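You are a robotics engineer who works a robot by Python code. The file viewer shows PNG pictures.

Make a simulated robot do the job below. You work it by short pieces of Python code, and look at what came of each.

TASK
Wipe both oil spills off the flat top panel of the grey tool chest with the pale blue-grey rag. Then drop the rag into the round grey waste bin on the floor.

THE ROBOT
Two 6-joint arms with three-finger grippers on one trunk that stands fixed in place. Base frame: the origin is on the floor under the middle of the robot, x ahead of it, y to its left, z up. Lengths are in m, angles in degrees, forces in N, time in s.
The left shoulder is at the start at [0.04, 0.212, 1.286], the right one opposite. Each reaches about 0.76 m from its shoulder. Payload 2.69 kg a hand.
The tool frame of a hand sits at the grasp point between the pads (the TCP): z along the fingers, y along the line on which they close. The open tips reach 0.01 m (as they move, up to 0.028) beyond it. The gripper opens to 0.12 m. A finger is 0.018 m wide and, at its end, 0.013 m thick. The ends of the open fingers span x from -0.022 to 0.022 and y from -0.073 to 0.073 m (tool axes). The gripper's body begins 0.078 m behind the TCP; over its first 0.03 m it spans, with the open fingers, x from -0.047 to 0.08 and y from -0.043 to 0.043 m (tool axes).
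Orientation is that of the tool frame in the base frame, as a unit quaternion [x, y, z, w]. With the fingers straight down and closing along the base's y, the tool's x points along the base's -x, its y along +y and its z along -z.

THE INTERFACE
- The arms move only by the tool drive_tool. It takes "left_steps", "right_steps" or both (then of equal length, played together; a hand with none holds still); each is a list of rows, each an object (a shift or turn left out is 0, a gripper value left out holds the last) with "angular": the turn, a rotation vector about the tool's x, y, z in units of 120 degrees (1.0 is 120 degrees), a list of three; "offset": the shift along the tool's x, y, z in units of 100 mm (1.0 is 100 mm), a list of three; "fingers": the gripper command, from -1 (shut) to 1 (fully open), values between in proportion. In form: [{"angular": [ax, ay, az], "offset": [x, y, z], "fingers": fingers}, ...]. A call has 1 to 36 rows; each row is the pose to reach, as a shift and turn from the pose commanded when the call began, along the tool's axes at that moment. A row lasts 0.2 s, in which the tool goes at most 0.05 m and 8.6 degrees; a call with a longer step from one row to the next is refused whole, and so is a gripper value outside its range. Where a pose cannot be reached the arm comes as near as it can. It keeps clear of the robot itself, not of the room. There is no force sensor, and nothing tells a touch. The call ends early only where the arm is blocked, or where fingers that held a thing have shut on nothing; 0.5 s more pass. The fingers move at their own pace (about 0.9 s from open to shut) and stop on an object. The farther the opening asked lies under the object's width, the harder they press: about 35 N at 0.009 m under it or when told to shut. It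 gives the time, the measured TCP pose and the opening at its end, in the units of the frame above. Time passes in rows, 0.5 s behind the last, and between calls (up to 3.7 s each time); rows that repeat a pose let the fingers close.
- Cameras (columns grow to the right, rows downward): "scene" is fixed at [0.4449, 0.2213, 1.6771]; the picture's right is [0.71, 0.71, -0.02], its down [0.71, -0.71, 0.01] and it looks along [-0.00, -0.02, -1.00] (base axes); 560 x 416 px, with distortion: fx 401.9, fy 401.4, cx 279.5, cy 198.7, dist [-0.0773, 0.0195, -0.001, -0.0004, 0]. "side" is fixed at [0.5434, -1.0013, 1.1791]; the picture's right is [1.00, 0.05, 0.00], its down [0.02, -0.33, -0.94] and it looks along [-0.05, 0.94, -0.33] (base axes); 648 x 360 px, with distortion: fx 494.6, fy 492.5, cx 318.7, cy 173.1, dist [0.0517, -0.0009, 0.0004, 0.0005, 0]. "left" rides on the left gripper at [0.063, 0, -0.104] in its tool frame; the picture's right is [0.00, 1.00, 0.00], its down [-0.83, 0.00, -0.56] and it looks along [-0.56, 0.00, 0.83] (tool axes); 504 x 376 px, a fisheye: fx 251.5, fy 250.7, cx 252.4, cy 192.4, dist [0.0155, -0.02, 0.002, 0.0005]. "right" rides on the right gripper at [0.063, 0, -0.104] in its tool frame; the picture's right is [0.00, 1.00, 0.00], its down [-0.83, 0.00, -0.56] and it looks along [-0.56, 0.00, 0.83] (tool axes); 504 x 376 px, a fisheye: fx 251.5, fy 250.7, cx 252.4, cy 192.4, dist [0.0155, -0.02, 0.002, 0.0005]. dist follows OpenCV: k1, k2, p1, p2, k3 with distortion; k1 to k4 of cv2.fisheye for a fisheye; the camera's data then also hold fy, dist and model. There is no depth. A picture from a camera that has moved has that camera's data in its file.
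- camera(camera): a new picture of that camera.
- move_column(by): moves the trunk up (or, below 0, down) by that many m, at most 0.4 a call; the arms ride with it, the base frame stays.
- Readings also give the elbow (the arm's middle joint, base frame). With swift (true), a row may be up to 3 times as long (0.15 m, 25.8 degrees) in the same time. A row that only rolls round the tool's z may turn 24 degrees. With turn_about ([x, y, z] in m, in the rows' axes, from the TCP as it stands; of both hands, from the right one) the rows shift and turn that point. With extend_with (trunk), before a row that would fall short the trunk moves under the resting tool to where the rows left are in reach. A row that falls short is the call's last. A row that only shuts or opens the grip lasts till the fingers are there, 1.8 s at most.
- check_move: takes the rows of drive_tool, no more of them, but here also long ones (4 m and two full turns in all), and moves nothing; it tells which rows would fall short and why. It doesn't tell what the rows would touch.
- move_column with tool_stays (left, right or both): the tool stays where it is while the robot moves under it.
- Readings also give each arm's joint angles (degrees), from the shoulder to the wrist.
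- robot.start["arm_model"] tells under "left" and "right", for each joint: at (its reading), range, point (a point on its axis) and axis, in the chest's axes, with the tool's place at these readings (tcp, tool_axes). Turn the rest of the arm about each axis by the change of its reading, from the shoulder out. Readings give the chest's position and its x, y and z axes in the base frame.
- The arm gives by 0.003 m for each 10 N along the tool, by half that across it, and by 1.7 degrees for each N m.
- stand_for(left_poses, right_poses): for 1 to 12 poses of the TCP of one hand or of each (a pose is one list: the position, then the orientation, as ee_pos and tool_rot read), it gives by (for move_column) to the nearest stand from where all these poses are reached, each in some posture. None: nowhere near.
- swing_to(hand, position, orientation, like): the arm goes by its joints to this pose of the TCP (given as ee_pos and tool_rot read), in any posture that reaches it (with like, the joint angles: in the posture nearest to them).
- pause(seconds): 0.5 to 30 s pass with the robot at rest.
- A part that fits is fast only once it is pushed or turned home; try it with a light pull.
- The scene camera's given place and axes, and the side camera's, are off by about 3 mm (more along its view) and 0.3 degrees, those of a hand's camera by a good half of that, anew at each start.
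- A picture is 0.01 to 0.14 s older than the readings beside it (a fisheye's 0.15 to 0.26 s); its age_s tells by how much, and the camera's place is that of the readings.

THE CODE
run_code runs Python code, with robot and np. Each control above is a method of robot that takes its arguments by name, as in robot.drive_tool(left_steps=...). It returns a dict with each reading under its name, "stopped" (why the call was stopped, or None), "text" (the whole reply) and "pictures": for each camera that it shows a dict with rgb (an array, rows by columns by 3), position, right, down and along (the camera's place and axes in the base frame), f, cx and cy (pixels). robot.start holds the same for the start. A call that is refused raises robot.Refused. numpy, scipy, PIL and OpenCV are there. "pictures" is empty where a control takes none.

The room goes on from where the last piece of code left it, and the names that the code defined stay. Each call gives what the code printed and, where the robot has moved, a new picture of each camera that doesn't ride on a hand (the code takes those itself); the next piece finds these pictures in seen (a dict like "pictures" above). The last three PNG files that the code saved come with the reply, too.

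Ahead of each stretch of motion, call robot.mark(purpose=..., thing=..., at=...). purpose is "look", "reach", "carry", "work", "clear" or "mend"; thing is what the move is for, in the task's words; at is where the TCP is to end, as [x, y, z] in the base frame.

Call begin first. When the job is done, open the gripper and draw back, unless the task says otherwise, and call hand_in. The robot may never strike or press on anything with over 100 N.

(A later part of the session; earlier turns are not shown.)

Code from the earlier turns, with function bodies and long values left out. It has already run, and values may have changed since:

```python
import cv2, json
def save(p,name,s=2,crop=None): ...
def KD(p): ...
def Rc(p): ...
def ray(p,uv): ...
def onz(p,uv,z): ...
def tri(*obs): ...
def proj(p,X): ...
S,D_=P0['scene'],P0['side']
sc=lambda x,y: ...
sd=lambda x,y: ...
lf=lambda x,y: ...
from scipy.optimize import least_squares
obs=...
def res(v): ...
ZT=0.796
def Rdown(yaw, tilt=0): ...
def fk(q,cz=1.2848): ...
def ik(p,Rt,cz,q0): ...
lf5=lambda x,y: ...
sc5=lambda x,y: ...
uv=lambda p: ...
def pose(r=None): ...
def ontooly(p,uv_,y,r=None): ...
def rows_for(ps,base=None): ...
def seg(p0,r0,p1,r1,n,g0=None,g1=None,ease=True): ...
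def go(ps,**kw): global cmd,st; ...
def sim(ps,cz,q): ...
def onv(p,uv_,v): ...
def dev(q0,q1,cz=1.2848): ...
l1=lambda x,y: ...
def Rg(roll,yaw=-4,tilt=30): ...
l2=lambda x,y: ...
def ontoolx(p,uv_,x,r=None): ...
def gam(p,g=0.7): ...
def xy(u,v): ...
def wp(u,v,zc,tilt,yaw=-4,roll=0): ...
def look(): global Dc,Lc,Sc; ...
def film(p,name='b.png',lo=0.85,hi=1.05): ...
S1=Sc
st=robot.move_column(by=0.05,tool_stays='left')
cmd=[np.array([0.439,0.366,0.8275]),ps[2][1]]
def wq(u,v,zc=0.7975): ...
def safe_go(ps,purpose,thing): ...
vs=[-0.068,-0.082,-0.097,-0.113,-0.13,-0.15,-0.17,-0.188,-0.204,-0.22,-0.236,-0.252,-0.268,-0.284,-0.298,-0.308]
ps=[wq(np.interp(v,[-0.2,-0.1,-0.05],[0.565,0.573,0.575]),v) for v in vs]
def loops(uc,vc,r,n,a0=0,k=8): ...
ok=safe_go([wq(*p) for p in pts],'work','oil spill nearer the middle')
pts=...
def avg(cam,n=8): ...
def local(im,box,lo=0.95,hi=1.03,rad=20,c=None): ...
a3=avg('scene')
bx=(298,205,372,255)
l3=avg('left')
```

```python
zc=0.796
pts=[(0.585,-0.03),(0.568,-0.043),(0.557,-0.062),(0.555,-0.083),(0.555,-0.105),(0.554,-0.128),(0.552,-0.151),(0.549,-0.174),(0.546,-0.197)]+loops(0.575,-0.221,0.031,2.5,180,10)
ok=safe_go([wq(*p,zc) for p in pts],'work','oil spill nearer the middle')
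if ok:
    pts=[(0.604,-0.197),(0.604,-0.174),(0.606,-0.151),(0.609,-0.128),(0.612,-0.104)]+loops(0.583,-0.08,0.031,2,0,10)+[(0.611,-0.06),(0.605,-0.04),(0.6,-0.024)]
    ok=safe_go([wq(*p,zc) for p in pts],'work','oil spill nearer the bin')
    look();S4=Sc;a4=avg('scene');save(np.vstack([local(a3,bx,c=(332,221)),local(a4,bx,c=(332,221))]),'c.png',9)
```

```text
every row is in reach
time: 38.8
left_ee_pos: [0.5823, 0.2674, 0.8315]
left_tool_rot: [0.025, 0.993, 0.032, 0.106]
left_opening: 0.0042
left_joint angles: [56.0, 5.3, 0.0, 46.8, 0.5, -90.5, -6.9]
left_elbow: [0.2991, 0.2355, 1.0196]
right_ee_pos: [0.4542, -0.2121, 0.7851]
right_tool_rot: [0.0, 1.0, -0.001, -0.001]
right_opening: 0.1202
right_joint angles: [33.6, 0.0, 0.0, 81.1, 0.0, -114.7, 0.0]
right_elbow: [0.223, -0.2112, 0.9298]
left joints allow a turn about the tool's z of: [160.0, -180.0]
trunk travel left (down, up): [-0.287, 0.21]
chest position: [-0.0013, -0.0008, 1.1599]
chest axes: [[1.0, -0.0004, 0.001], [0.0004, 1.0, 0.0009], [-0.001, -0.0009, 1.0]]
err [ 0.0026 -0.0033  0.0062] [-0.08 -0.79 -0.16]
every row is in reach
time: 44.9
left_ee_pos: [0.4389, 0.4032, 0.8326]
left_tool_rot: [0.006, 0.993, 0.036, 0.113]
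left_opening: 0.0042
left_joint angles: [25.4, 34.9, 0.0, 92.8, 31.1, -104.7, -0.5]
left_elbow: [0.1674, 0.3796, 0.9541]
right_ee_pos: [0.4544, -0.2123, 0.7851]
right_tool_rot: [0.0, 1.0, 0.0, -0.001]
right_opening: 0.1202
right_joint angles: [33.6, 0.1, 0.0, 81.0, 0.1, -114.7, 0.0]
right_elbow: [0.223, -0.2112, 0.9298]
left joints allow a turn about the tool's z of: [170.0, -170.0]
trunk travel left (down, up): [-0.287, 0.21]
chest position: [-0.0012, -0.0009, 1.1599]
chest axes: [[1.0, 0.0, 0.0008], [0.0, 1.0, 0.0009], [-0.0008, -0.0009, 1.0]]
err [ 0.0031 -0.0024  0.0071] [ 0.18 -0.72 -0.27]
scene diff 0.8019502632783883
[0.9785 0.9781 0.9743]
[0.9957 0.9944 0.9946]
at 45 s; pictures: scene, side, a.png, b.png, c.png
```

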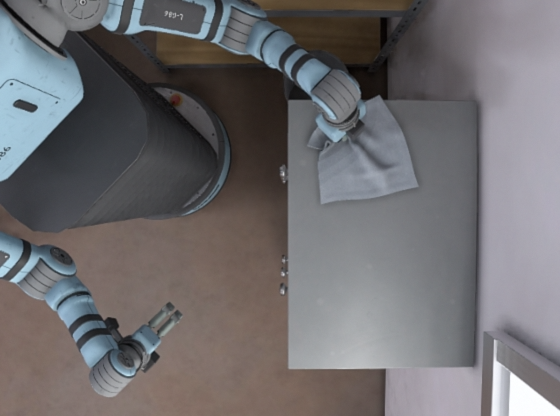

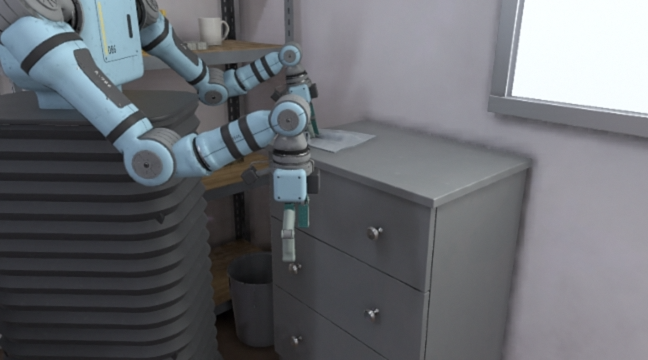

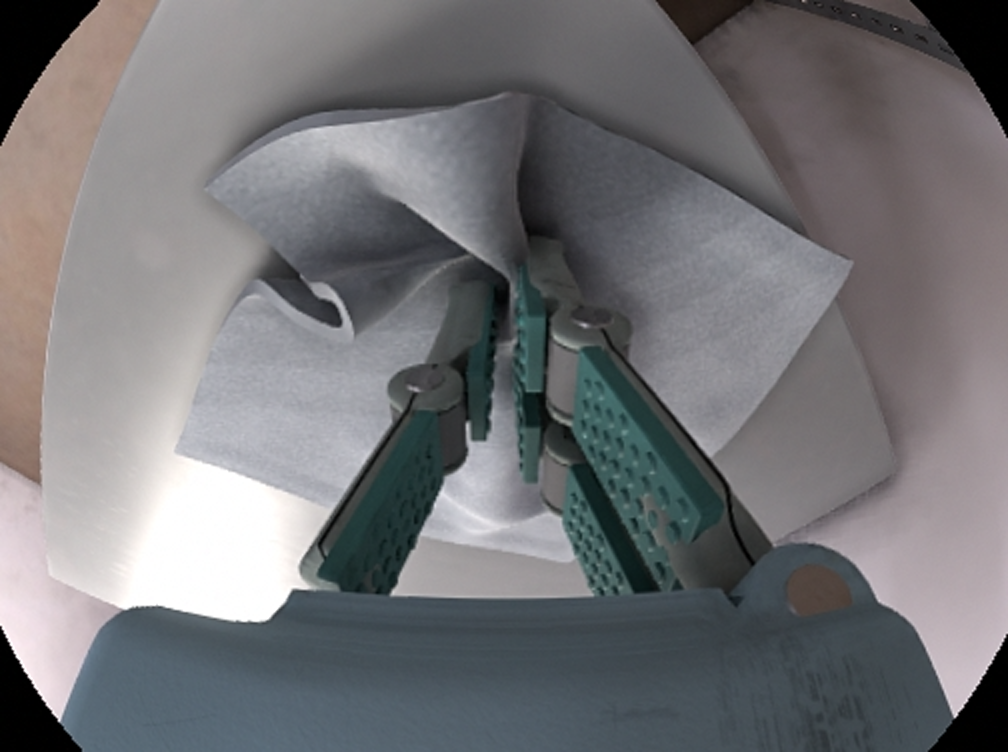

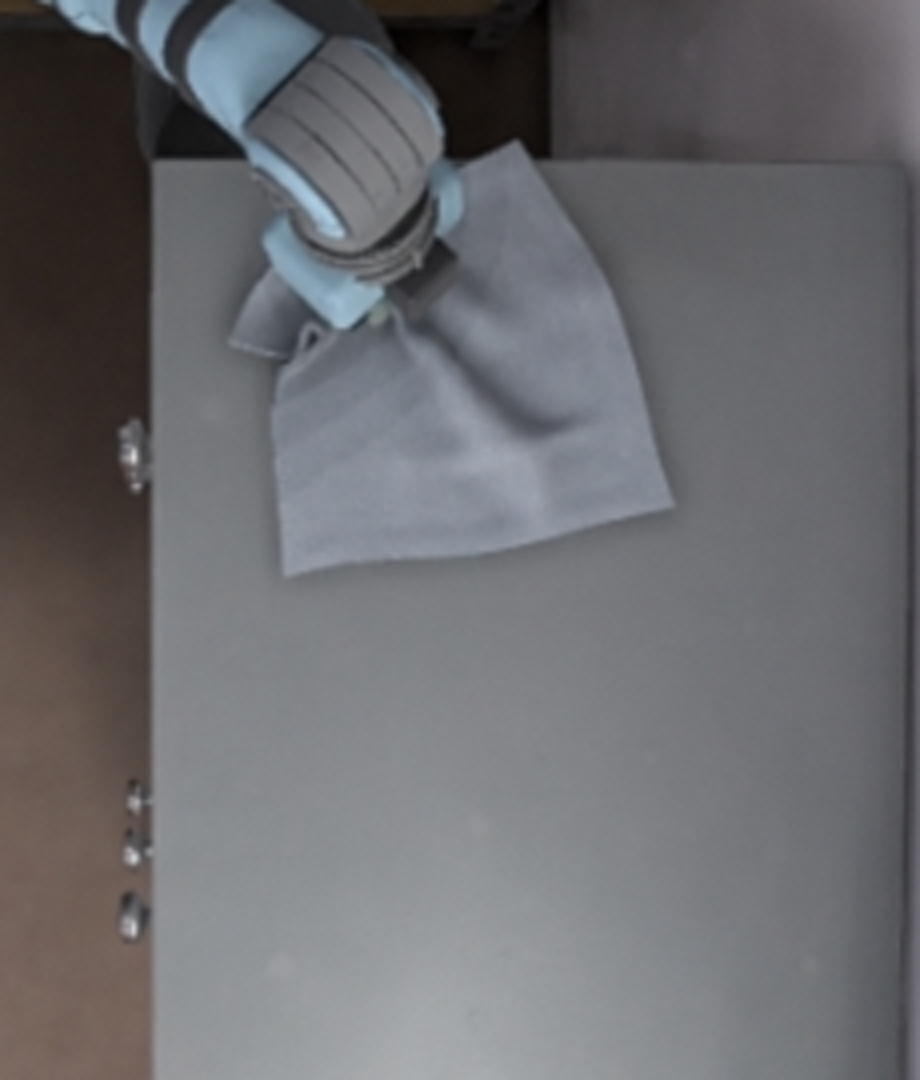

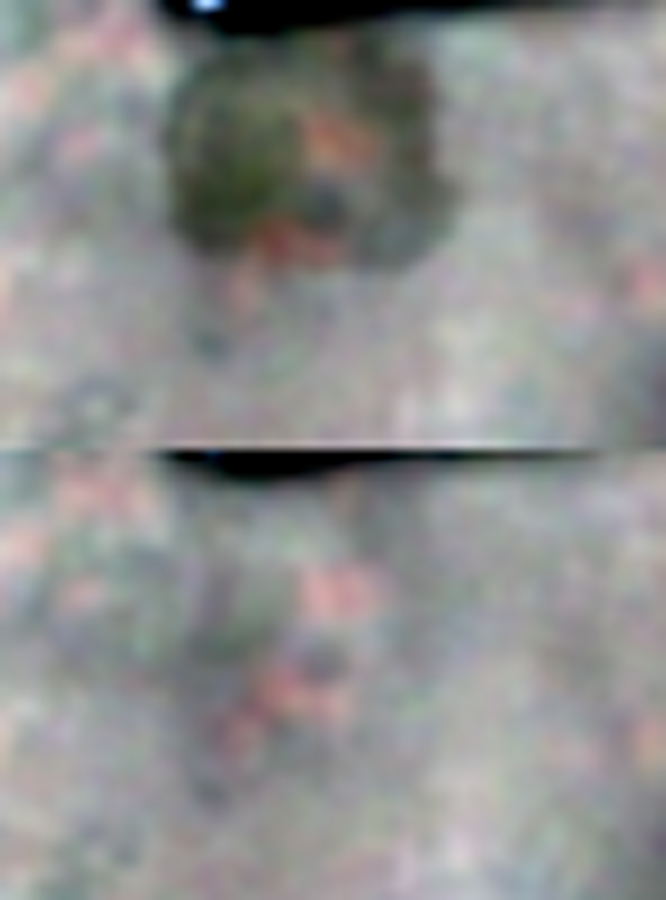

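```python
from scipy.interpolate import PchipInterpolator
def tp(u,v,z,yaw,tilt,roll=0,g=None): return (np.r_[xy(u,v),z],Rg(roll,yaw,tilt),g)
def spline(keys,ts):
    f=PchipInterpolator(ts,np.array(keys,float));return [tp(*f(t)) for t in range(1,ts[-1]+1)]
print(uv(cmd[0]),cmd[0])
k0=[*uv(cmd[0]),cmd[0][2],0,12.3,4]
keys=[k0,[0.597,-0.018,0.87,2,17,5],[0.6,0.01,0.98,12,30,10],[0.6,0.08,1.04,25,36,16],[0.585,0.2,0.99,35,25,20],[0.575,0.22,0.82,35,8,10],[0.57,0.225,0.64,35,0,0]]
ps=spline(keys,[0,2,6,10,14,19,25])
sim(ps,1.16,st['left_joint angles'])
print(robot.check_move(left_steps=rows_for(ps))['text'])
```

```text
(np.float64(0.595), np.float64(-0.021)) [0.43582366 0.40555522 0.82552689]
[0.436 0.407 0.847] [  25.   37.    0.   97.   34. -106.    3.] 0.0 elbow [0.162 0.39  0.96 ] [0.39, 0.161] wrist [0.545, 0.007] 1.06
[0.435 0.409 0.87 ] [  25.   40.    0.  101.   36. -107.    6.] 0.0 elbow [0.159 0.4   0.967] [0.395, 0.171] wrist [0.537, 0.013] 1.08
[0.433 0.413 0.897] [  25.   43.    0.  106.   38. -108.   11.] 0.0 elbow [0.155 0.413 0.978] [0.401, 0.182] wrist [0.527, 0.02] 1.103
[0.429 0.418 0.927] [  25.   47.    0.  111.   41. -108.   16.] 0.0 elbow [0.15  0.427 0.992] [0.408, 0.196] wrist [0.514, 0.028] 1.127
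[0.424 0.424 0.956] [  26.   51.    0.  115.   42. -109.   21.] 0.0 elbow [0.145 0.44  1.007] [0.414, 0.209] wrist [0.501, 0.036] 1.15
[0.417 0.431 0.98 ] [  27.   54.    0.  119.   43. -111.   25.] 0.0 elbow [0.142 0.45  1.02 ] [0.418, 0.218] wrist [0.489, 0.042] 1.168
[0.408 0.44  1.   ] [  28.   58.    0.  122.   44. -112.   29.] 0.0 elbow [0.137 0.46  1.034] [0.422, 0.228] wrist [0.48, 0.049] 1.183
[0.397 0.452 1.02 ] [  28.   62.    0.  124.   46. -113.   33.] 0.0 elbow [0.128 0.471 1.052] [0.424, 0.243] wrist [0.471, 0.057] 1.198
[0.383 0.466 1.034] [  26.   69.    0.  126.   49. -111.   38.] 0.0 elbow [0.112 0.485 1.077] [0.422, 0.264] wrist [0.465, 0.067] 1.208
[0.368 0.481 1.04 ] [  19.   81.    0.  127.   55. -103.   47.] 0.0 elbow [0.081 0.501 1.126] [0.412, 0.297] wrist [0.461, 0.078] 1.211
[0.345 0.501 1.036] [ 12.  90.   0. 126.  59. -98.  54.] 9.4 elbow [0.067 0.505 1.166] [0.404, 0.31] wrist [0.466, 0.082] 1.21
[0.316 0.524 1.024] [  11.   90.    0.  123.   59. -103.   54.] 23.6 elbow [0.067 0.505 1.165] [0.404, 0.31] wrist [0.478, 0.084] 1.205
[0.288 0.545 1.008] [   8.   90.    0.  119.   60. -106.   54.] 36.1 elbow [0.067 0.505 1.164] [0.405, 0.31] wrist [0.496, 0.089] 1.193
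[0.272 0.555 0.99 ] [   4.   90.    0.  115.   61. -105.   53.] 41.9 elbow [0.067 0.505 1.162] [0.405, 0.309] wrist [0.511, 0.094] 1.178
[0.266 0.558 0.966] [  -1.   90.    0.  112.   62. -102.   53.] 42.4 elbow [0.067 0.505 1.16 ] [0.405, 0.309] wrist [0.523, 0.1] 1.156
[0.261 0.56  0.933] [ -7.  90.   0. 108.  64. -95.  53.] 41.2 elbow [0.067 0.505 1.157] [0.405, 0.31] wrist [0.536, 0.11] 1.126
[0.256 0.561 0.894] [-15.  90.   0. 103.  67. -86.  51.] 36.8 elbow [0.067 0.505 1.153] [0.404, 0.31] wrist [0.548, 0.127] 1.092
[0.253 0.562 0.855] [-22.  90.   0.  98.  70. -75.  49.] 28.8 elbow [0.065 0.505 1.15 ] [0.403, 0.311] wrist [0.555, 0.148] 1.058
[0.251 0.562 0.82 ] [-30.  90.   0.  95.  73. -65.  47.] 18.3 elbow [0.064 0.505 1.147] [0.402, 0.312] wrist [0.556, 0.169] 1.028
[0.249 0.562 0.788] [-36.  90.   0.  92.  76. -56.  45.] 6.0 elbow [0.062 0.505 1.144] [0.401, 0.313] wrist [0.551, 0.189] 1.003
[0.248 0.562 0.757] [-24.  75.   0.  87.  68. -66.  35.] 0.0 elbow [0.035 0.495 1.08 ] [0.375, 0.326] wrist [0.552, 0.201] 0.976
[0.246 0.562 0.727] [-16.  66.   0.  80.  63. -70.  27.] 0.0 elbow [0.034 0.479 1.036] [0.362, 0.315] wrist [0.558, 0.207] 0.946
[0.245 0.562 0.697] [-10.  59.   0.  72.  59. -71.  20.] 0.0 elbow [0.041 0.463 1.006] [0.356, 0.298] wrist [0.564, 0.214] 0.917
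[0.244 0.562 0.668] [ -4.  53.   0.  62.  57. -70.  12.] 0.0 elbow [0.054 0.447 0.984] [0.355, 0.278] wrist [0.568, 0.219] 0.889
[0.244 0.562 0.64 ] [  1.  49.   0.  51.  55. -67.   4.] 0.0 elbow [0.072 0.433 0.968] [0.357, 0.255] wrist [0.57, 0.225] 0.86
left hand would fall short: row 11, 12, 13, 14, 15, 16, 17, 18, 19, 20, 21, 22, 23, 24, 25 (row 11: the arm can't take that pose from this posture; short by 0.024 m and 3.0 degrees; another posture of the arm reaches the last pose; with extend_with the robot looks for a place from which the rows are in reach)
at 45 s; pictures: scene, side
```

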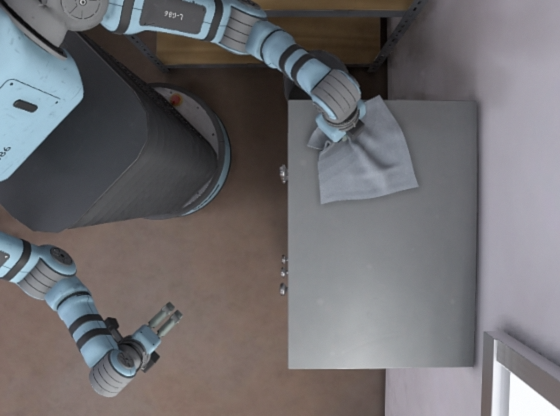

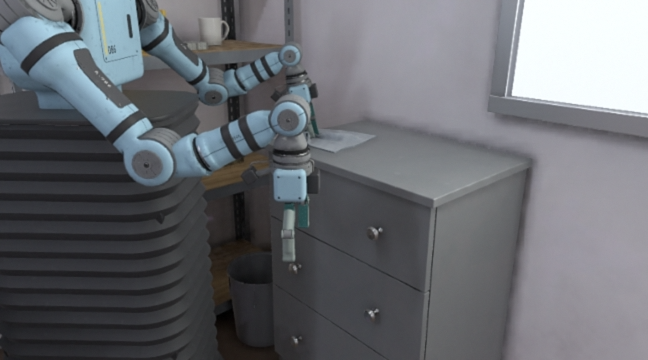

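```python
k0=[(cmd[0][0]+cmd[0][1])/2**.5,(cmd[0][1]-cmd[0][0])/2**.5,cmd[0][2],0,12.3,4]
keys=[k0,[0.61,-0.02,0.87,2,14,4],[0.675,0.0,0.99,14,17,4],[0.70,0.08,1.04,27,15,4],[0.675,0.19,0.98,40,6,5],[0.64,0.205,0.82,42,0,5],[0.575,0.22,0.64,42,0,3]]
ps=spline(keys,[0,2,6,9,13,18,24])
sim(ps,1.16,st['left_joint angles'])
print(robot.check_move(left_steps=rows_for(ps))['text'])
```

```text
[0.44  0.41  0.846] [  27.   37.    0.   93.   33. -106.    1.] 0.0 elbow [0.17  0.386 0.962] [0.394, 0.153] wrist [0.555, 0.003] 1.06
[0.445 0.417 0.87 ] [  30.   38.    0.   93.   34. -109.    2.] 0.0 elbow [0.179 0.392 0.973] [0.404, 0.151] wrist [0.561, 0.005] 1.083
[0.454 0.428 0.899] [  35.   39.    0.   92.   34. -111.    2.] 0.0 elbow [0.192 0.397 0.988] [0.416, 0.145] wrist [0.571, 0.008] 1.111
[0.464 0.444 0.932] [  41.   40.    0.   88.   33. -114.    2.] 0.0 elbow [0.208 0.4   1.008] [0.43, 0.136] wrist [0.585, 0.012] 1.143
[0.473 0.462 0.964] [  47.   41.    0.   84.   31. -115.    1.] 3.3 elbow [0.221 0.403 1.029] [0.441, 0.128] wrist [0.6, 0.019] 1.173
[0.477 0.477 0.99 ] [  52.   41.    0.   79.   29. -115.    1.] 8.9 elbow [0.23  0.405 1.046] [0.45, 0.124] wrist [0.613, 0.027] 1.194
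[0.472 0.498 1.012] [  56.   43.    0.   75.   28. -115.    1.] 14.6 elbow [0.233 0.412 1.064] [0.456, 0.127] wrist [0.625, 0.044] 1.214
[0.457 0.527 1.032] [  60.   46.    0.   70.   27. -115.   -0.] 19.4 elbow [0.23  0.423 1.083] [0.462, 0.136] wrist [0.639, 0.07] 1.232
[0.438 0.552 1.04 ] [  61.   49.    0.   67.   27. -115.    0.] 22.0 elbow [0.221 0.434 1.093] [0.463, 0.151] wrist [0.646, 0.096] 1.24
[0.414 0.572 1.034] [  55.   56.    0.   72.   35. -115.    6.] 22.0 elbow [0.189 0.455 1.088] [0.456, 0.188] wrist [0.637, 0.126] 1.234
[0.385 0.592 1.02 ] [  49.   62.    0.   73.   41. -115.   11.] 18.1 elbow [0.163 0.47  1.09 ] [0.448, 0.217] wrist [0.635, 0.151] 1.225
[0.359 0.606 1.001] [  45.   65.    0.   71.   44. -115.   13.] 11.8 elbow [0.148 0.477 1.091] [0.442, 0.233] wrist [0.64, 0.169] 1.212
[0.343 0.612 0.98 ] [  42.   65.    0.   68.   45. -115.   13.] 5.4 elbow [0.143 0.478 1.088] [0.439, 0.237] wrist [0.646, 0.177] 1.196
[0.335 0.61  0.955] [  40.   65.    0.   67.   45. -114.   14.] 0.0 elbow [0.141 0.477 1.081] [0.437, 0.237] wrist [0.65, 0.177] 1.174
[0.328 0.608 0.924] [  33.   65.    0.   67.   49. -110.   16.] 0.0 elbow [0.131 0.478 1.072] [0.43, 0.245] wrist [0.65, 0.18] 1.143
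[0.322 0.605 0.889] [  27.   64.    0.   66.   51. -106.   18.] 0.0 elbow [0.122 0.476 1.061] [0.423, 0.25] wrist [0.649, 0.182] 1.108
[0.315 0.601 0.853] [  22.   63.    0.   65.   52. -101.   18.] 0.0 elbow [0.116 0.473 1.048] [0.417, 0.253] wrist [0.645, 0.183] 1.073
[0.308 0.598 0.82 ] [ 18.  62.   0.  64.  53. -96.  19.] 0.0 elbow [0.108 0.47  1.036] [0.409, 0.256] wrist [0.639, 0.186] 1.04
[0.299 0.593 0.789] [ 13.  60.   0.  64.  53. -91.  20.] 0.0 elbow [0.1   0.466 1.025] [0.401, 0.259] wrist [0.63, 0.189] 1.009
[0.291 0.588 0.759] [ 10.  58.   0.  63.  53. -87.  19.] 0.0 elbow [0.093 0.461 1.013] [0.392, 0.26] wrist [0.62, 0.192] 0.978
[0.281 0.582 0.728] [  7.  56.   0.  61.  52. -82.  19.] 0.0 elbow [0.088 0.455 1.001] [0.384, 0.259] wrist [0.61, 0.196] 0.948
[0.272 0.576 0.699] [  6.  53.   0.  59.  51. -78.  18.] 0.0 elbow [0.084 0.447 0.988] [0.375, 0.256] wrist [0.599, 0.2] 0.918
[0.262 0.569 0.669] [  5.  50.   0.  55.  50. -74.  16.] 0.0 elbow [0.082 0.437 0.976] [0.367, 0.251] wrist [0.587, 0.204] 0.889
[0.251 0.562 0.64 ] [  4.  47.   0.  51.  49. -69.  13.] 0.0 elbow [0.082 0.427 0.964] [0.36, 0.244] wrist [0.574, 0.208] 0.86
left hand would fall short: row 6, 7, 8, 9, 10, 11, 12, 13 (row 6: joint 5 at its end (1 is at the shoulder); short by 0.031 m and 4.0 degrees; another posture of the arm reaches the last pose; with extend_with the robot looks for a place from which the rows are in reach)
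at 45 s; pictures: scene, side
```

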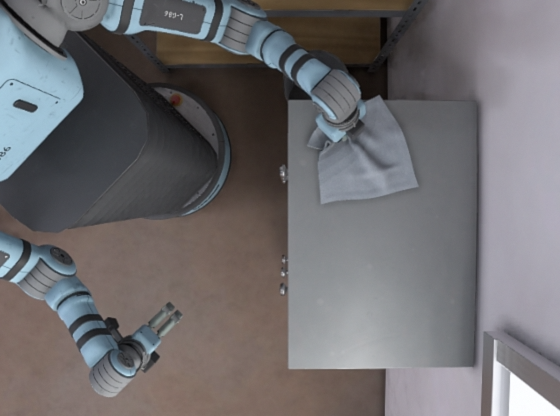

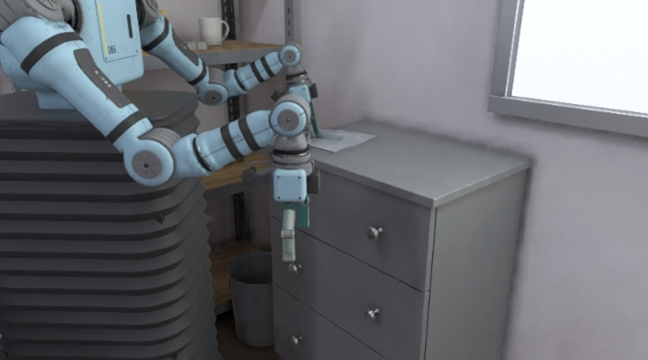

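```python
keys=[k0,[0.612,-0.02,0.865,2,15,4],[0.69,-0.005,0.985,14,24,4],[0.722,0.07,1.04,27,25,4],[0.695,0.185,0.98,40,12,5],[0.645,0.2,0.82,42,1,5],[0.575,0.22,0.64,42,0,3]]
PS=spline(keys,[0,2,7,10,14,19,25])
sim(PS,1.16,st['left_joint angles'])
t=robot.check_move(left_steps=rows_for(PS))['text'];print(t)
if 'every row' in t:
    safe_go(PS[:10],'carry','rag to the waste bin')
    look();a5=avg('scene');film({'rgb':a5},'b.png',0.93,1.04);save(Dc,'c.png',5,(230,0,450,180))
```

```text
[0.441 0.411 0.845] [  26.   37.    0.   93.   33. -106.    1.] 0.0 elbow [0.169 0.387 0.962] [0.393, 0.154] wrist [0.555, 0.004] 1.058
[0.447 0.419 0.865] [  29.   38.    0.   93.   34. -107.    2.] 0.0 elbow [0.175 0.393 0.971] [0.402, 0.155] wrist [0.56, 0.008] 1.077
[0.455 0.429 0.888] [  32.   40.    0.   93.   35. -107.    3.] 0.0 elbow [0.182 0.4   0.983] [0.411, 0.154] wrist [0.567, 0.012] 1.098
[0.465 0.441 0.913] [  35.   41.    0.   91.   36. -108.    3.] 0.0 elbow [0.19  0.405 0.996] [0.421, 0.152] wrist [0.576, 0.018] 1.121
[0.476 0.456 0.938] [  40.   42.    0.   89.   35. -108.    3.] 0.0 elbow [0.2   0.409 1.01 ] [0.43, 0.148] wrist [0.586, 0.022] 1.143
[0.485 0.471 0.963] [  44.   42.    0.   86.   33. -108.    3.] 0.0 elbow [0.21  0.41  1.024] [0.439, 0.141] wrist [0.596, 0.026] 1.165
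[0.491 0.484 0.985] [  49.   42.    0.   82.   30. -109.    2.] 0.0 elbow [0.222 0.409 1.039] [0.446, 0.132] wrist [0.606, 0.029] 1.186
[0.49  0.506 1.008] [  54.   43.    0.   79.   28. -111.    2.] 0.0 elbow [0.228 0.413 1.056] [0.453, 0.131] wrist [0.616, 0.04] 1.208
[0.478 0.535 1.03 ] [  57.   46.    0.   75.   27. -111.    2.] 0.0 elbow [0.226 0.423 1.074] [0.459, 0.139] wrist [0.625, 0.062] 1.23
[0.461 0.56  1.04 ] [  58.   50.    0.   74.   27. -112.    4.] 0.0 elbow [0.216 0.435 1.083] [0.46, 0.155] wrist [0.629, 0.086] 1.239
[0.437 0.581 1.034] [  55.   54.    0.   74.   30. -112.    7.] 0.0 elbow [0.198 0.449 1.084] [0.457, 0.178] wrist [0.631, 0.109] 1.236
[0.406 0.601 1.02 ] [  52.   58.    0.   72.   34. -112.    9.] 0.0 elbow [0.178 0.461 1.087] [0.452, 0.201] wrist [0.636, 0.135] 1.227
[0.378 0.617 1.001] [  48.   62.    0.   70.   37. -112.   11.] 0.0 elbow [0.161 0.47  1.088] [0.446, 0.219] wrist [0.643, 0.158] 1.212
[0.361 0.622 0.98 ] [  44.   64.    0.   68.   40. -111.   12.] 0.0 elbow [0.15  0.475 1.086] [0.442, 0.229] wrist [0.648, 0.17] 1.195
[0.351 0.619 0.955] [  39.   64.    0.   67.   43. -110.   14.] 0.0 elbow [0.142 0.476 1.079] [0.437, 0.236] wrist [0.65, 0.173] 1.172
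[0.342 0.615 0.924] [  34.   64.    0.   66.   46. -107.   16.] 0.0 elbow [0.135 0.476 1.069] [0.431, 0.241] wrist [0.651, 0.175] 1.142
[0.333 0.609 0.889] [  29.   63.    0.   65.   48. -104.   17.] 0.0 elbow [0.128 0.474 1.058] [0.425, 0.244] wrist [0.651, 0.177] 1.108
[0.324 0.603 0.853] [  24.   62.    0.   64.   50. -100.   18.] 0.0 elbow [0.121 0.471 1.045] [0.418, 0.247] wrist [0.647, 0.179] 1.073
[0.315 0.598 0.82 ] [ 19.  61.   0.  64.  51. -96.  19.] 0.0 elbow [0.112 0.468 1.034] [0.41, 0.251] wrist [0.64, 0.181] 1.04
[0.305 0.592 0.789] [ 14.  60.   0.  64.  52. -91.  20.] 0.0 elbow [0.103 0.465 1.023] [0.401, 0.256] wrist [0.63, 0.184] 1.009
[0.294 0.586 0.759] [ 10.  58.   0.  63.  52. -87.  20.] 0.0 elbow [0.095 0.46  1.011] [0.392, 0.258] wrist [0.62, 0.188] 0.978
[0.284 0.581 0.728] [  7.  56.   0.  62.  52. -83.  19.] 0.0 elbow [0.089 0.454 1.   ] [0.384, 0.258] wrist [0.609, 0.193] 0.948
[0.273 0.575 0.699] [  6.  53.   0.  59.  51. -78.  18.] 0.0 elbow [0.084 0.446 0.987] [0.375, 0.256] wrist [0.598, 0.198] 0.918
[0.262 0.568 0.669] [  5.  50.   0.  56.  50. -74.  16.] 0.0 elbow [0.082 0.437 0.975] [0.367, 0.251] wrist [0.587, 0.203] 0.889
[0.251 0.562 0.64 ] [  4.  47.   0.  51.  49. -69.  13.] 0.0 elbow [0.082 0.427 0.964] [0.36, 0.244] wrist [0.574, 0.208] 0.86
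every row is in reach
every row is in reach
time: 47.5
left_ee_pos: [0.4623, 0.5598, 1.041]
left_tool_rot: [-0.223, 0.95, 0.083, 0.203]
left_opening: 0.0042
left_joint angles: [58.3, 49.3, 0.0, 74.1, 27.1, -111.9, 4.1]
left_elbow: [0.2167, 0.4353, 1.0848]
right_ee_pos: [0.4542, -0.2128, 0.7853]
right_tool_rot: [0.0, 1.0, -0.001, -0.001]
right_opening: 0.1202
right_joint angles: [33.6, 0.1, 0.0, 81.1, 0.0, -114.7, 0.0]
right_elbow: [0.223, -0.2112, 0.9298]
left joints allow a turn about the tool's z of: [170.0, -160.0]
trunk travel left (down, up): [-0.287, 0.21]
chest position: [0.0004, -0.0005, 1.1589]
chest axes: [[1.0, 0.0, -0.0007], [0.0, 1.0, 0.0001], [0.0007, -0.0001, 1.0]]
err [ 0.0013 -0.0002  0.001 ] [-0.11 -0.12  0.27]
scene diff 0.833048592032967
A [1.005 1.002 1.001] B [1.    0.998 1.   ]
at 49 s; pictures: scene, side, a.png, b.png, c.png
```

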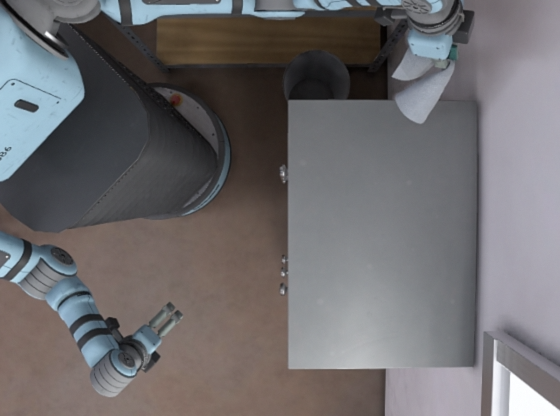

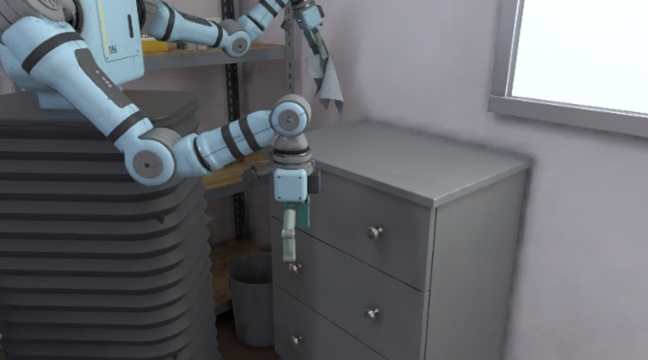

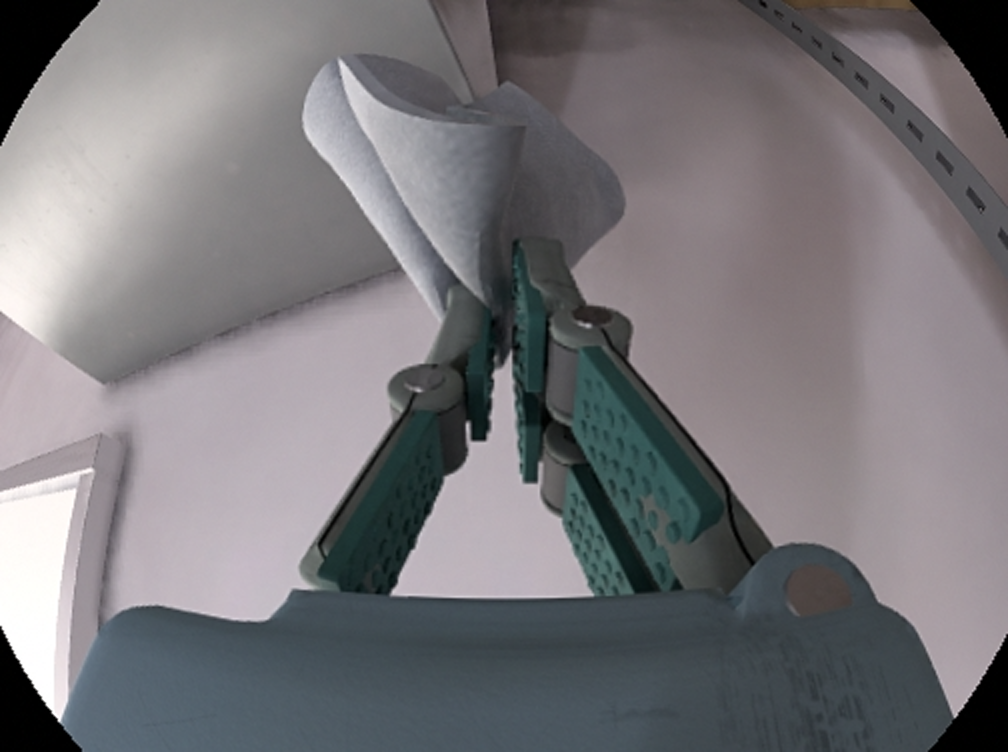

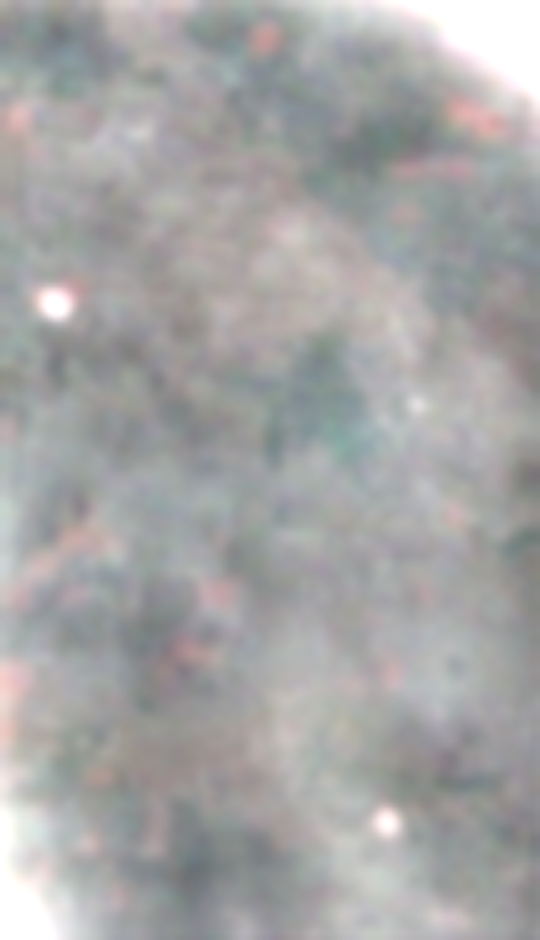

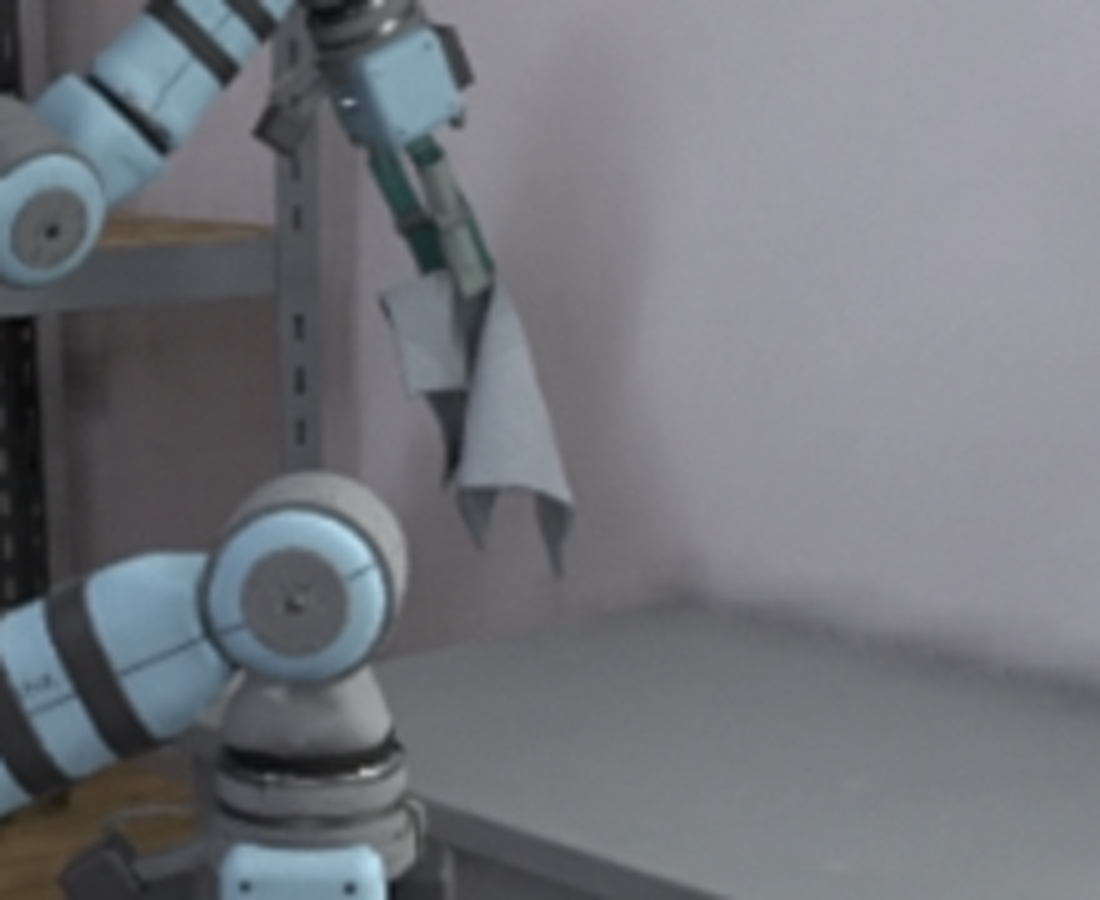

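```python
safe_go(PS[10:],'carry','rag to the waste bin')
def look2():
    global Lc,Sc,Dc
    Lc=robot.camera(camera='left')['pictures']['left'];Sc=robot.camera(camera='scene')['pictures']['scene'];Dc=robot.camera(camera='side')['pictures']['side']
    save(gam(Lc),'a.png',2);save(gam(Sc),'b.png',6,(240,0,410,130));save(gam(Dc),'c.png',4,(150,60,350,360))
look2()
```

```text
every row is in reach
time: 55.8
left_ee_pos: [0.2554, 0.5603, 0.6377]
left_tool_rot: [-0.357, 0.934, 0.024, -0.007]
left_opening: 0.0042
left_joint angles: [4.9, 46.7, 0.0, 50.5, 48.3, -68.6, 13.2]
left_elbow: [0.0854, 0.4261, 0.9606]
right_ee_pos: [0.4538, -0.2125, 0.7856]
right_tool_rot: [0.0, 1.0, -0.001, -0.001]
right_opening: 0.1202
right_joint angles: [33.6, 0.1, 0.0, 81.1, 0.0, -114.7, 0.0]
right_elbow: [0.223, -0.2112, 0.9298]
left joints allow a turn about the tool's z of: [180.0, -160.0]
trunk travel left (down, up): [-0.287, 0.21]
chest position: [-0.0008, 0.0005, 1.1605]
chest axes: [[1.0, 0.0, -0.0001], [0.0, 1.0, -0.0003], [0.0001, 0.0003, 1.0]]
err [ 0.0044 -0.0018 -0.0023] [ 0.05 -0.27 -0.17]
at 56 s; pictures: scene, side, a.png, b.png, c.png
```

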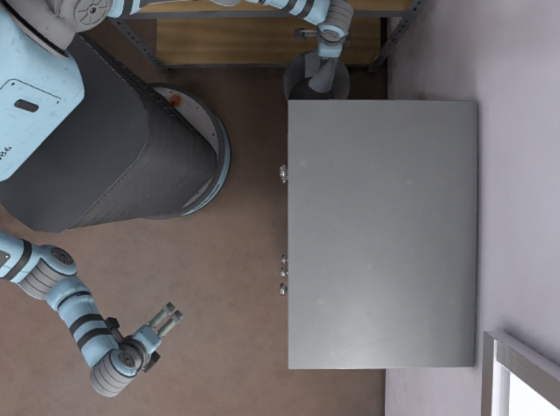

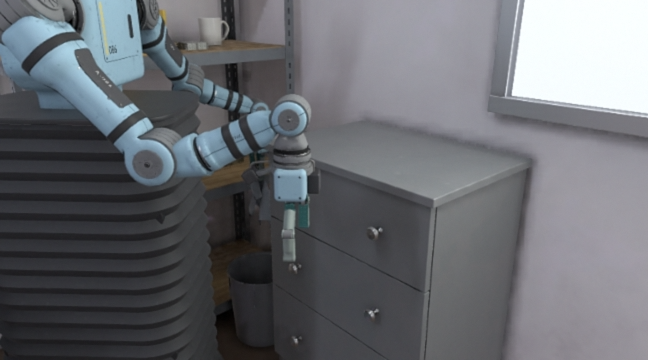

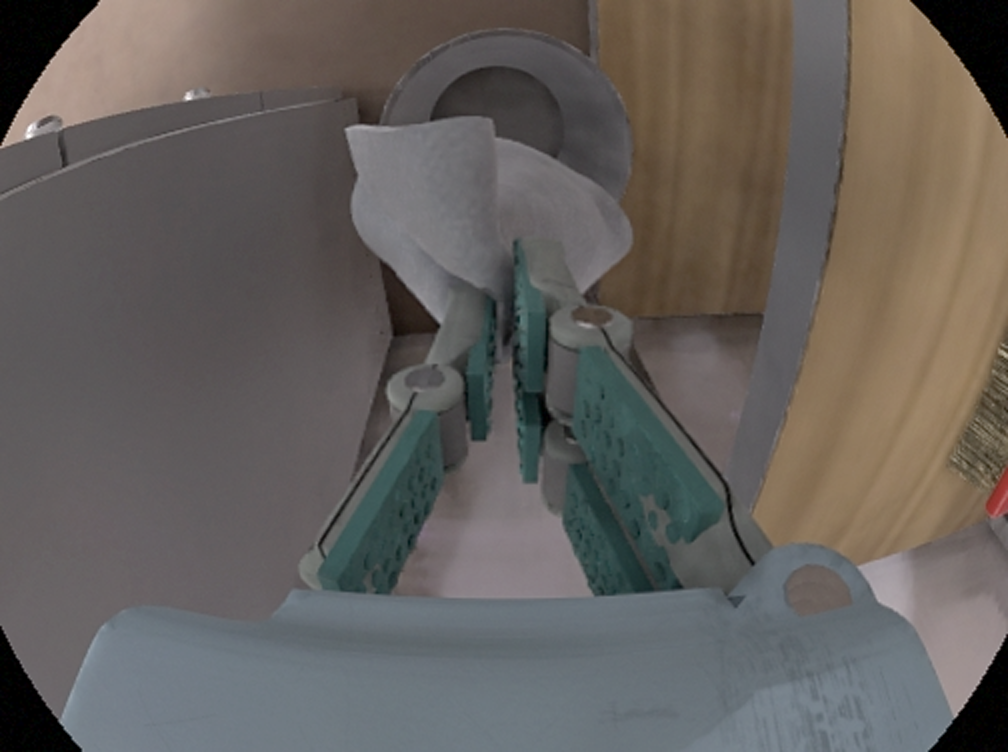

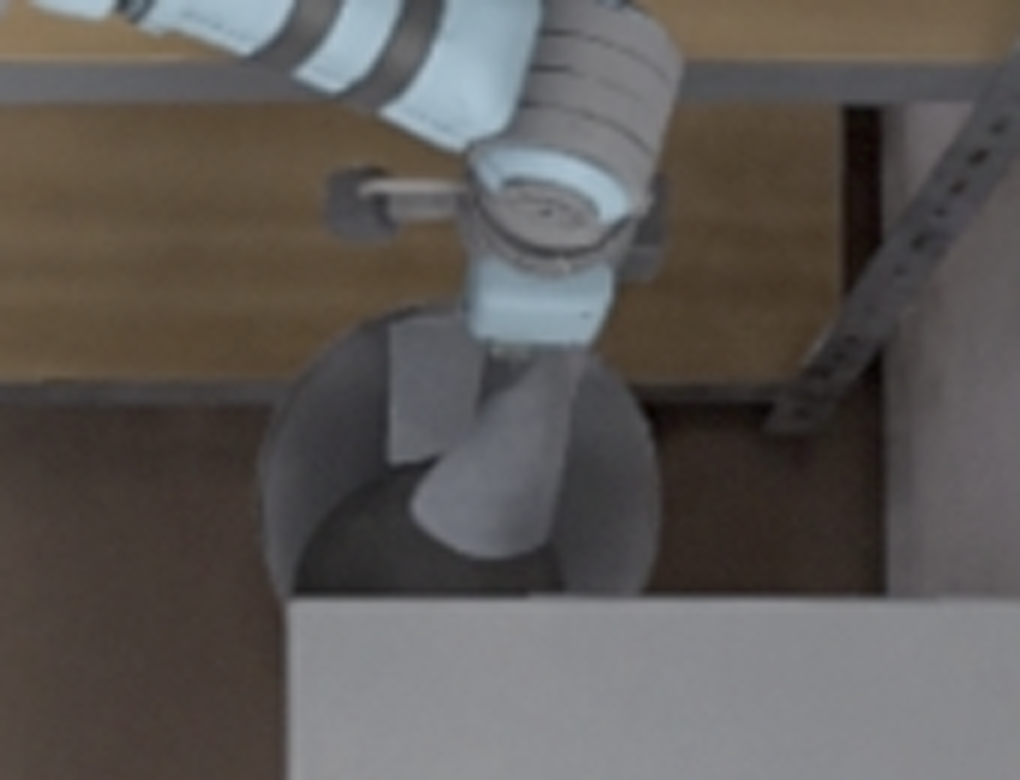

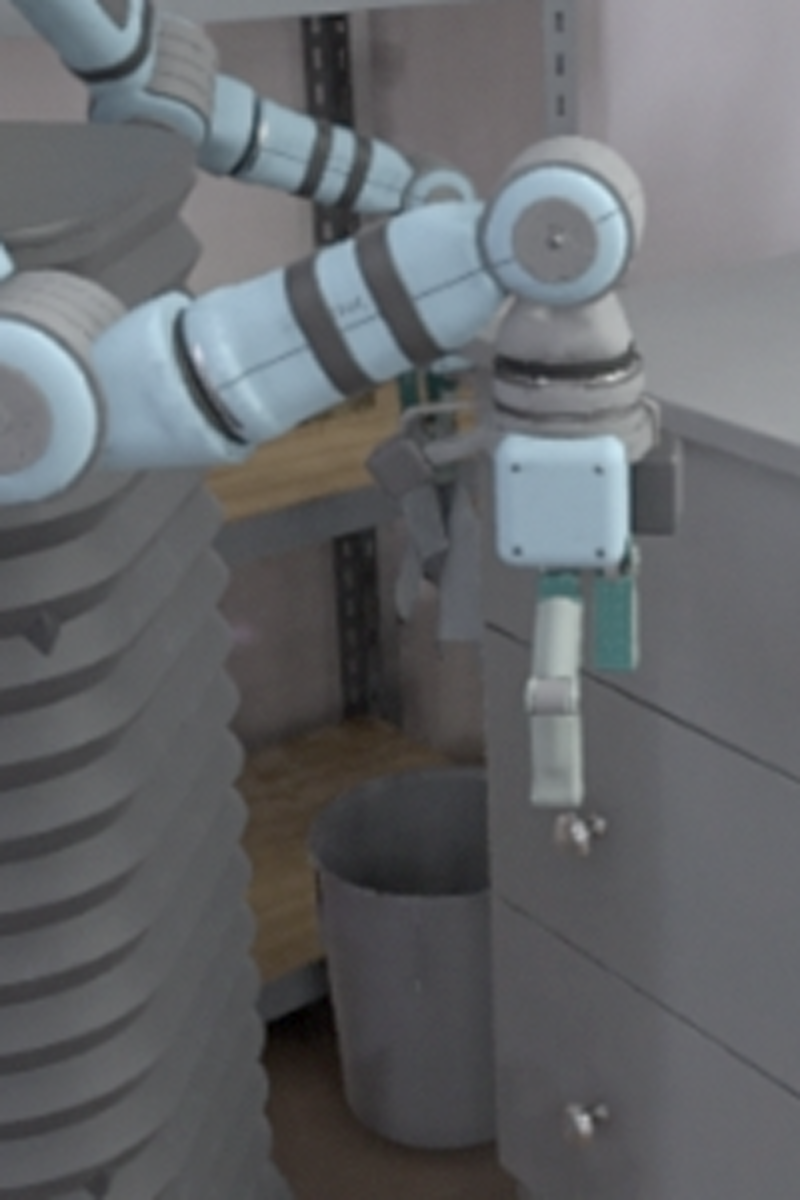

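```python
lc=lambda x,y:(Lc,((x+.5)/2-.5,(y+.5)/2-.5))
obs=obs[:12]+[lc(384,112),lc(420,59),lc(500,29),lc(580,53),lc(632,140),lc(622,198)]
s=least_squares(res,[0.25,0.55,0.27,0.11]);print(s.x,uv(s.x),np.round(s.fun,4))
for z in (0.46,0.48,0.5):
    print(z,[[float(a) for a in uv(onz(*lc(*q),z))] for q in [(351,210),(633,240),(520,140)]],[[float(a) for a in uv(onz(Sc,(240+q[0]/6,q[1]/6),z))] for q in [(490,558),(412,505),(552,530)]])
print(uv(onz(*lc(838,150),0.555)),uv(onz(*lc(770,480),0.555)))
```

```text
[0.24410021 0.57447171 0.26663438 0.11792096] (np.float64(0.579), np.float64(0.234)) [ 0.0037 -0.0004  0.0014  0.0009  0.0019 -0.0013 -0.0013 -0.0036 -0.0012
 -0.0011 -0.0023 -0.0022 -0.0009 -0.0002 -0.0002  0.0002  0.003   0.0036]
0.46 [[0.576, 0.137], [0.607, 0.3], [0.545, 0.235]] [[0.58, 0.147], [0.54, 0.174], [0.611, 0.161]]
0.48 [[0.571, 0.143], [0.6, 0.294], [0.543, 0.233]] [[0.578, 0.142], [0.539, 0.168], [0.609, 0.156]]
0.5 [[0.567, 0.148], [0.594, 0.287], [0.541, 0.232]] [[0.576, 0.137], [0.538, 0.163], [0.606, 0.15]]
(np.float64(0.532), np.float64(0.365)) (np.float64(0.724), np.float64(0.373))
at 56 s; pictures: none, as the robot has not moved
```

```python
robot.mark(purpose='carry',thing='rag into the waste bin',at=[0.251,0.562,0.43])
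st=robot.move_column(by=-0.21);print(st['text'],st['stopped'])
cmd[0]=cmd[0]+[0,0,-0.21]
look2()
```

```text
time: 59.0
left_ee_pos: [0.2557, 0.5609, 0.4282]
left_tool_rot: [-0.358, 0.933, 0.023, -0.006]
left_opening: 0.0042
left_joint angles: [5.1, 46.7, 0.0, 50.4, 48.2, -68.8, 13.1]
left_elbow: [0.0865, 0.4251, 0.7524]
right_ee_pos: [0.4536, -0.2134, 0.5754]
right_tool_rot: [0.0, 1.0, -0.001, -0.001]
right_opening: 0.1202
right_joint angles: [33.6, 0.0, 0.0, 81.1, 0.0, -114.7, 0.0]
right_elbow: [0.2241, -0.211, 0.7251]
trunk travel left (down, up): [-0.077, 0.42]
chest position: [0.0006, -0.0004, 0.9499]
chest axes: [[1.0, 0.0, -0.0002], [0.0, 1.0, -0.0002], [0.0002, 0.0002, 1.0]] None
at 59 s; pictures: scene, side, a.png, b.png, c.png
```

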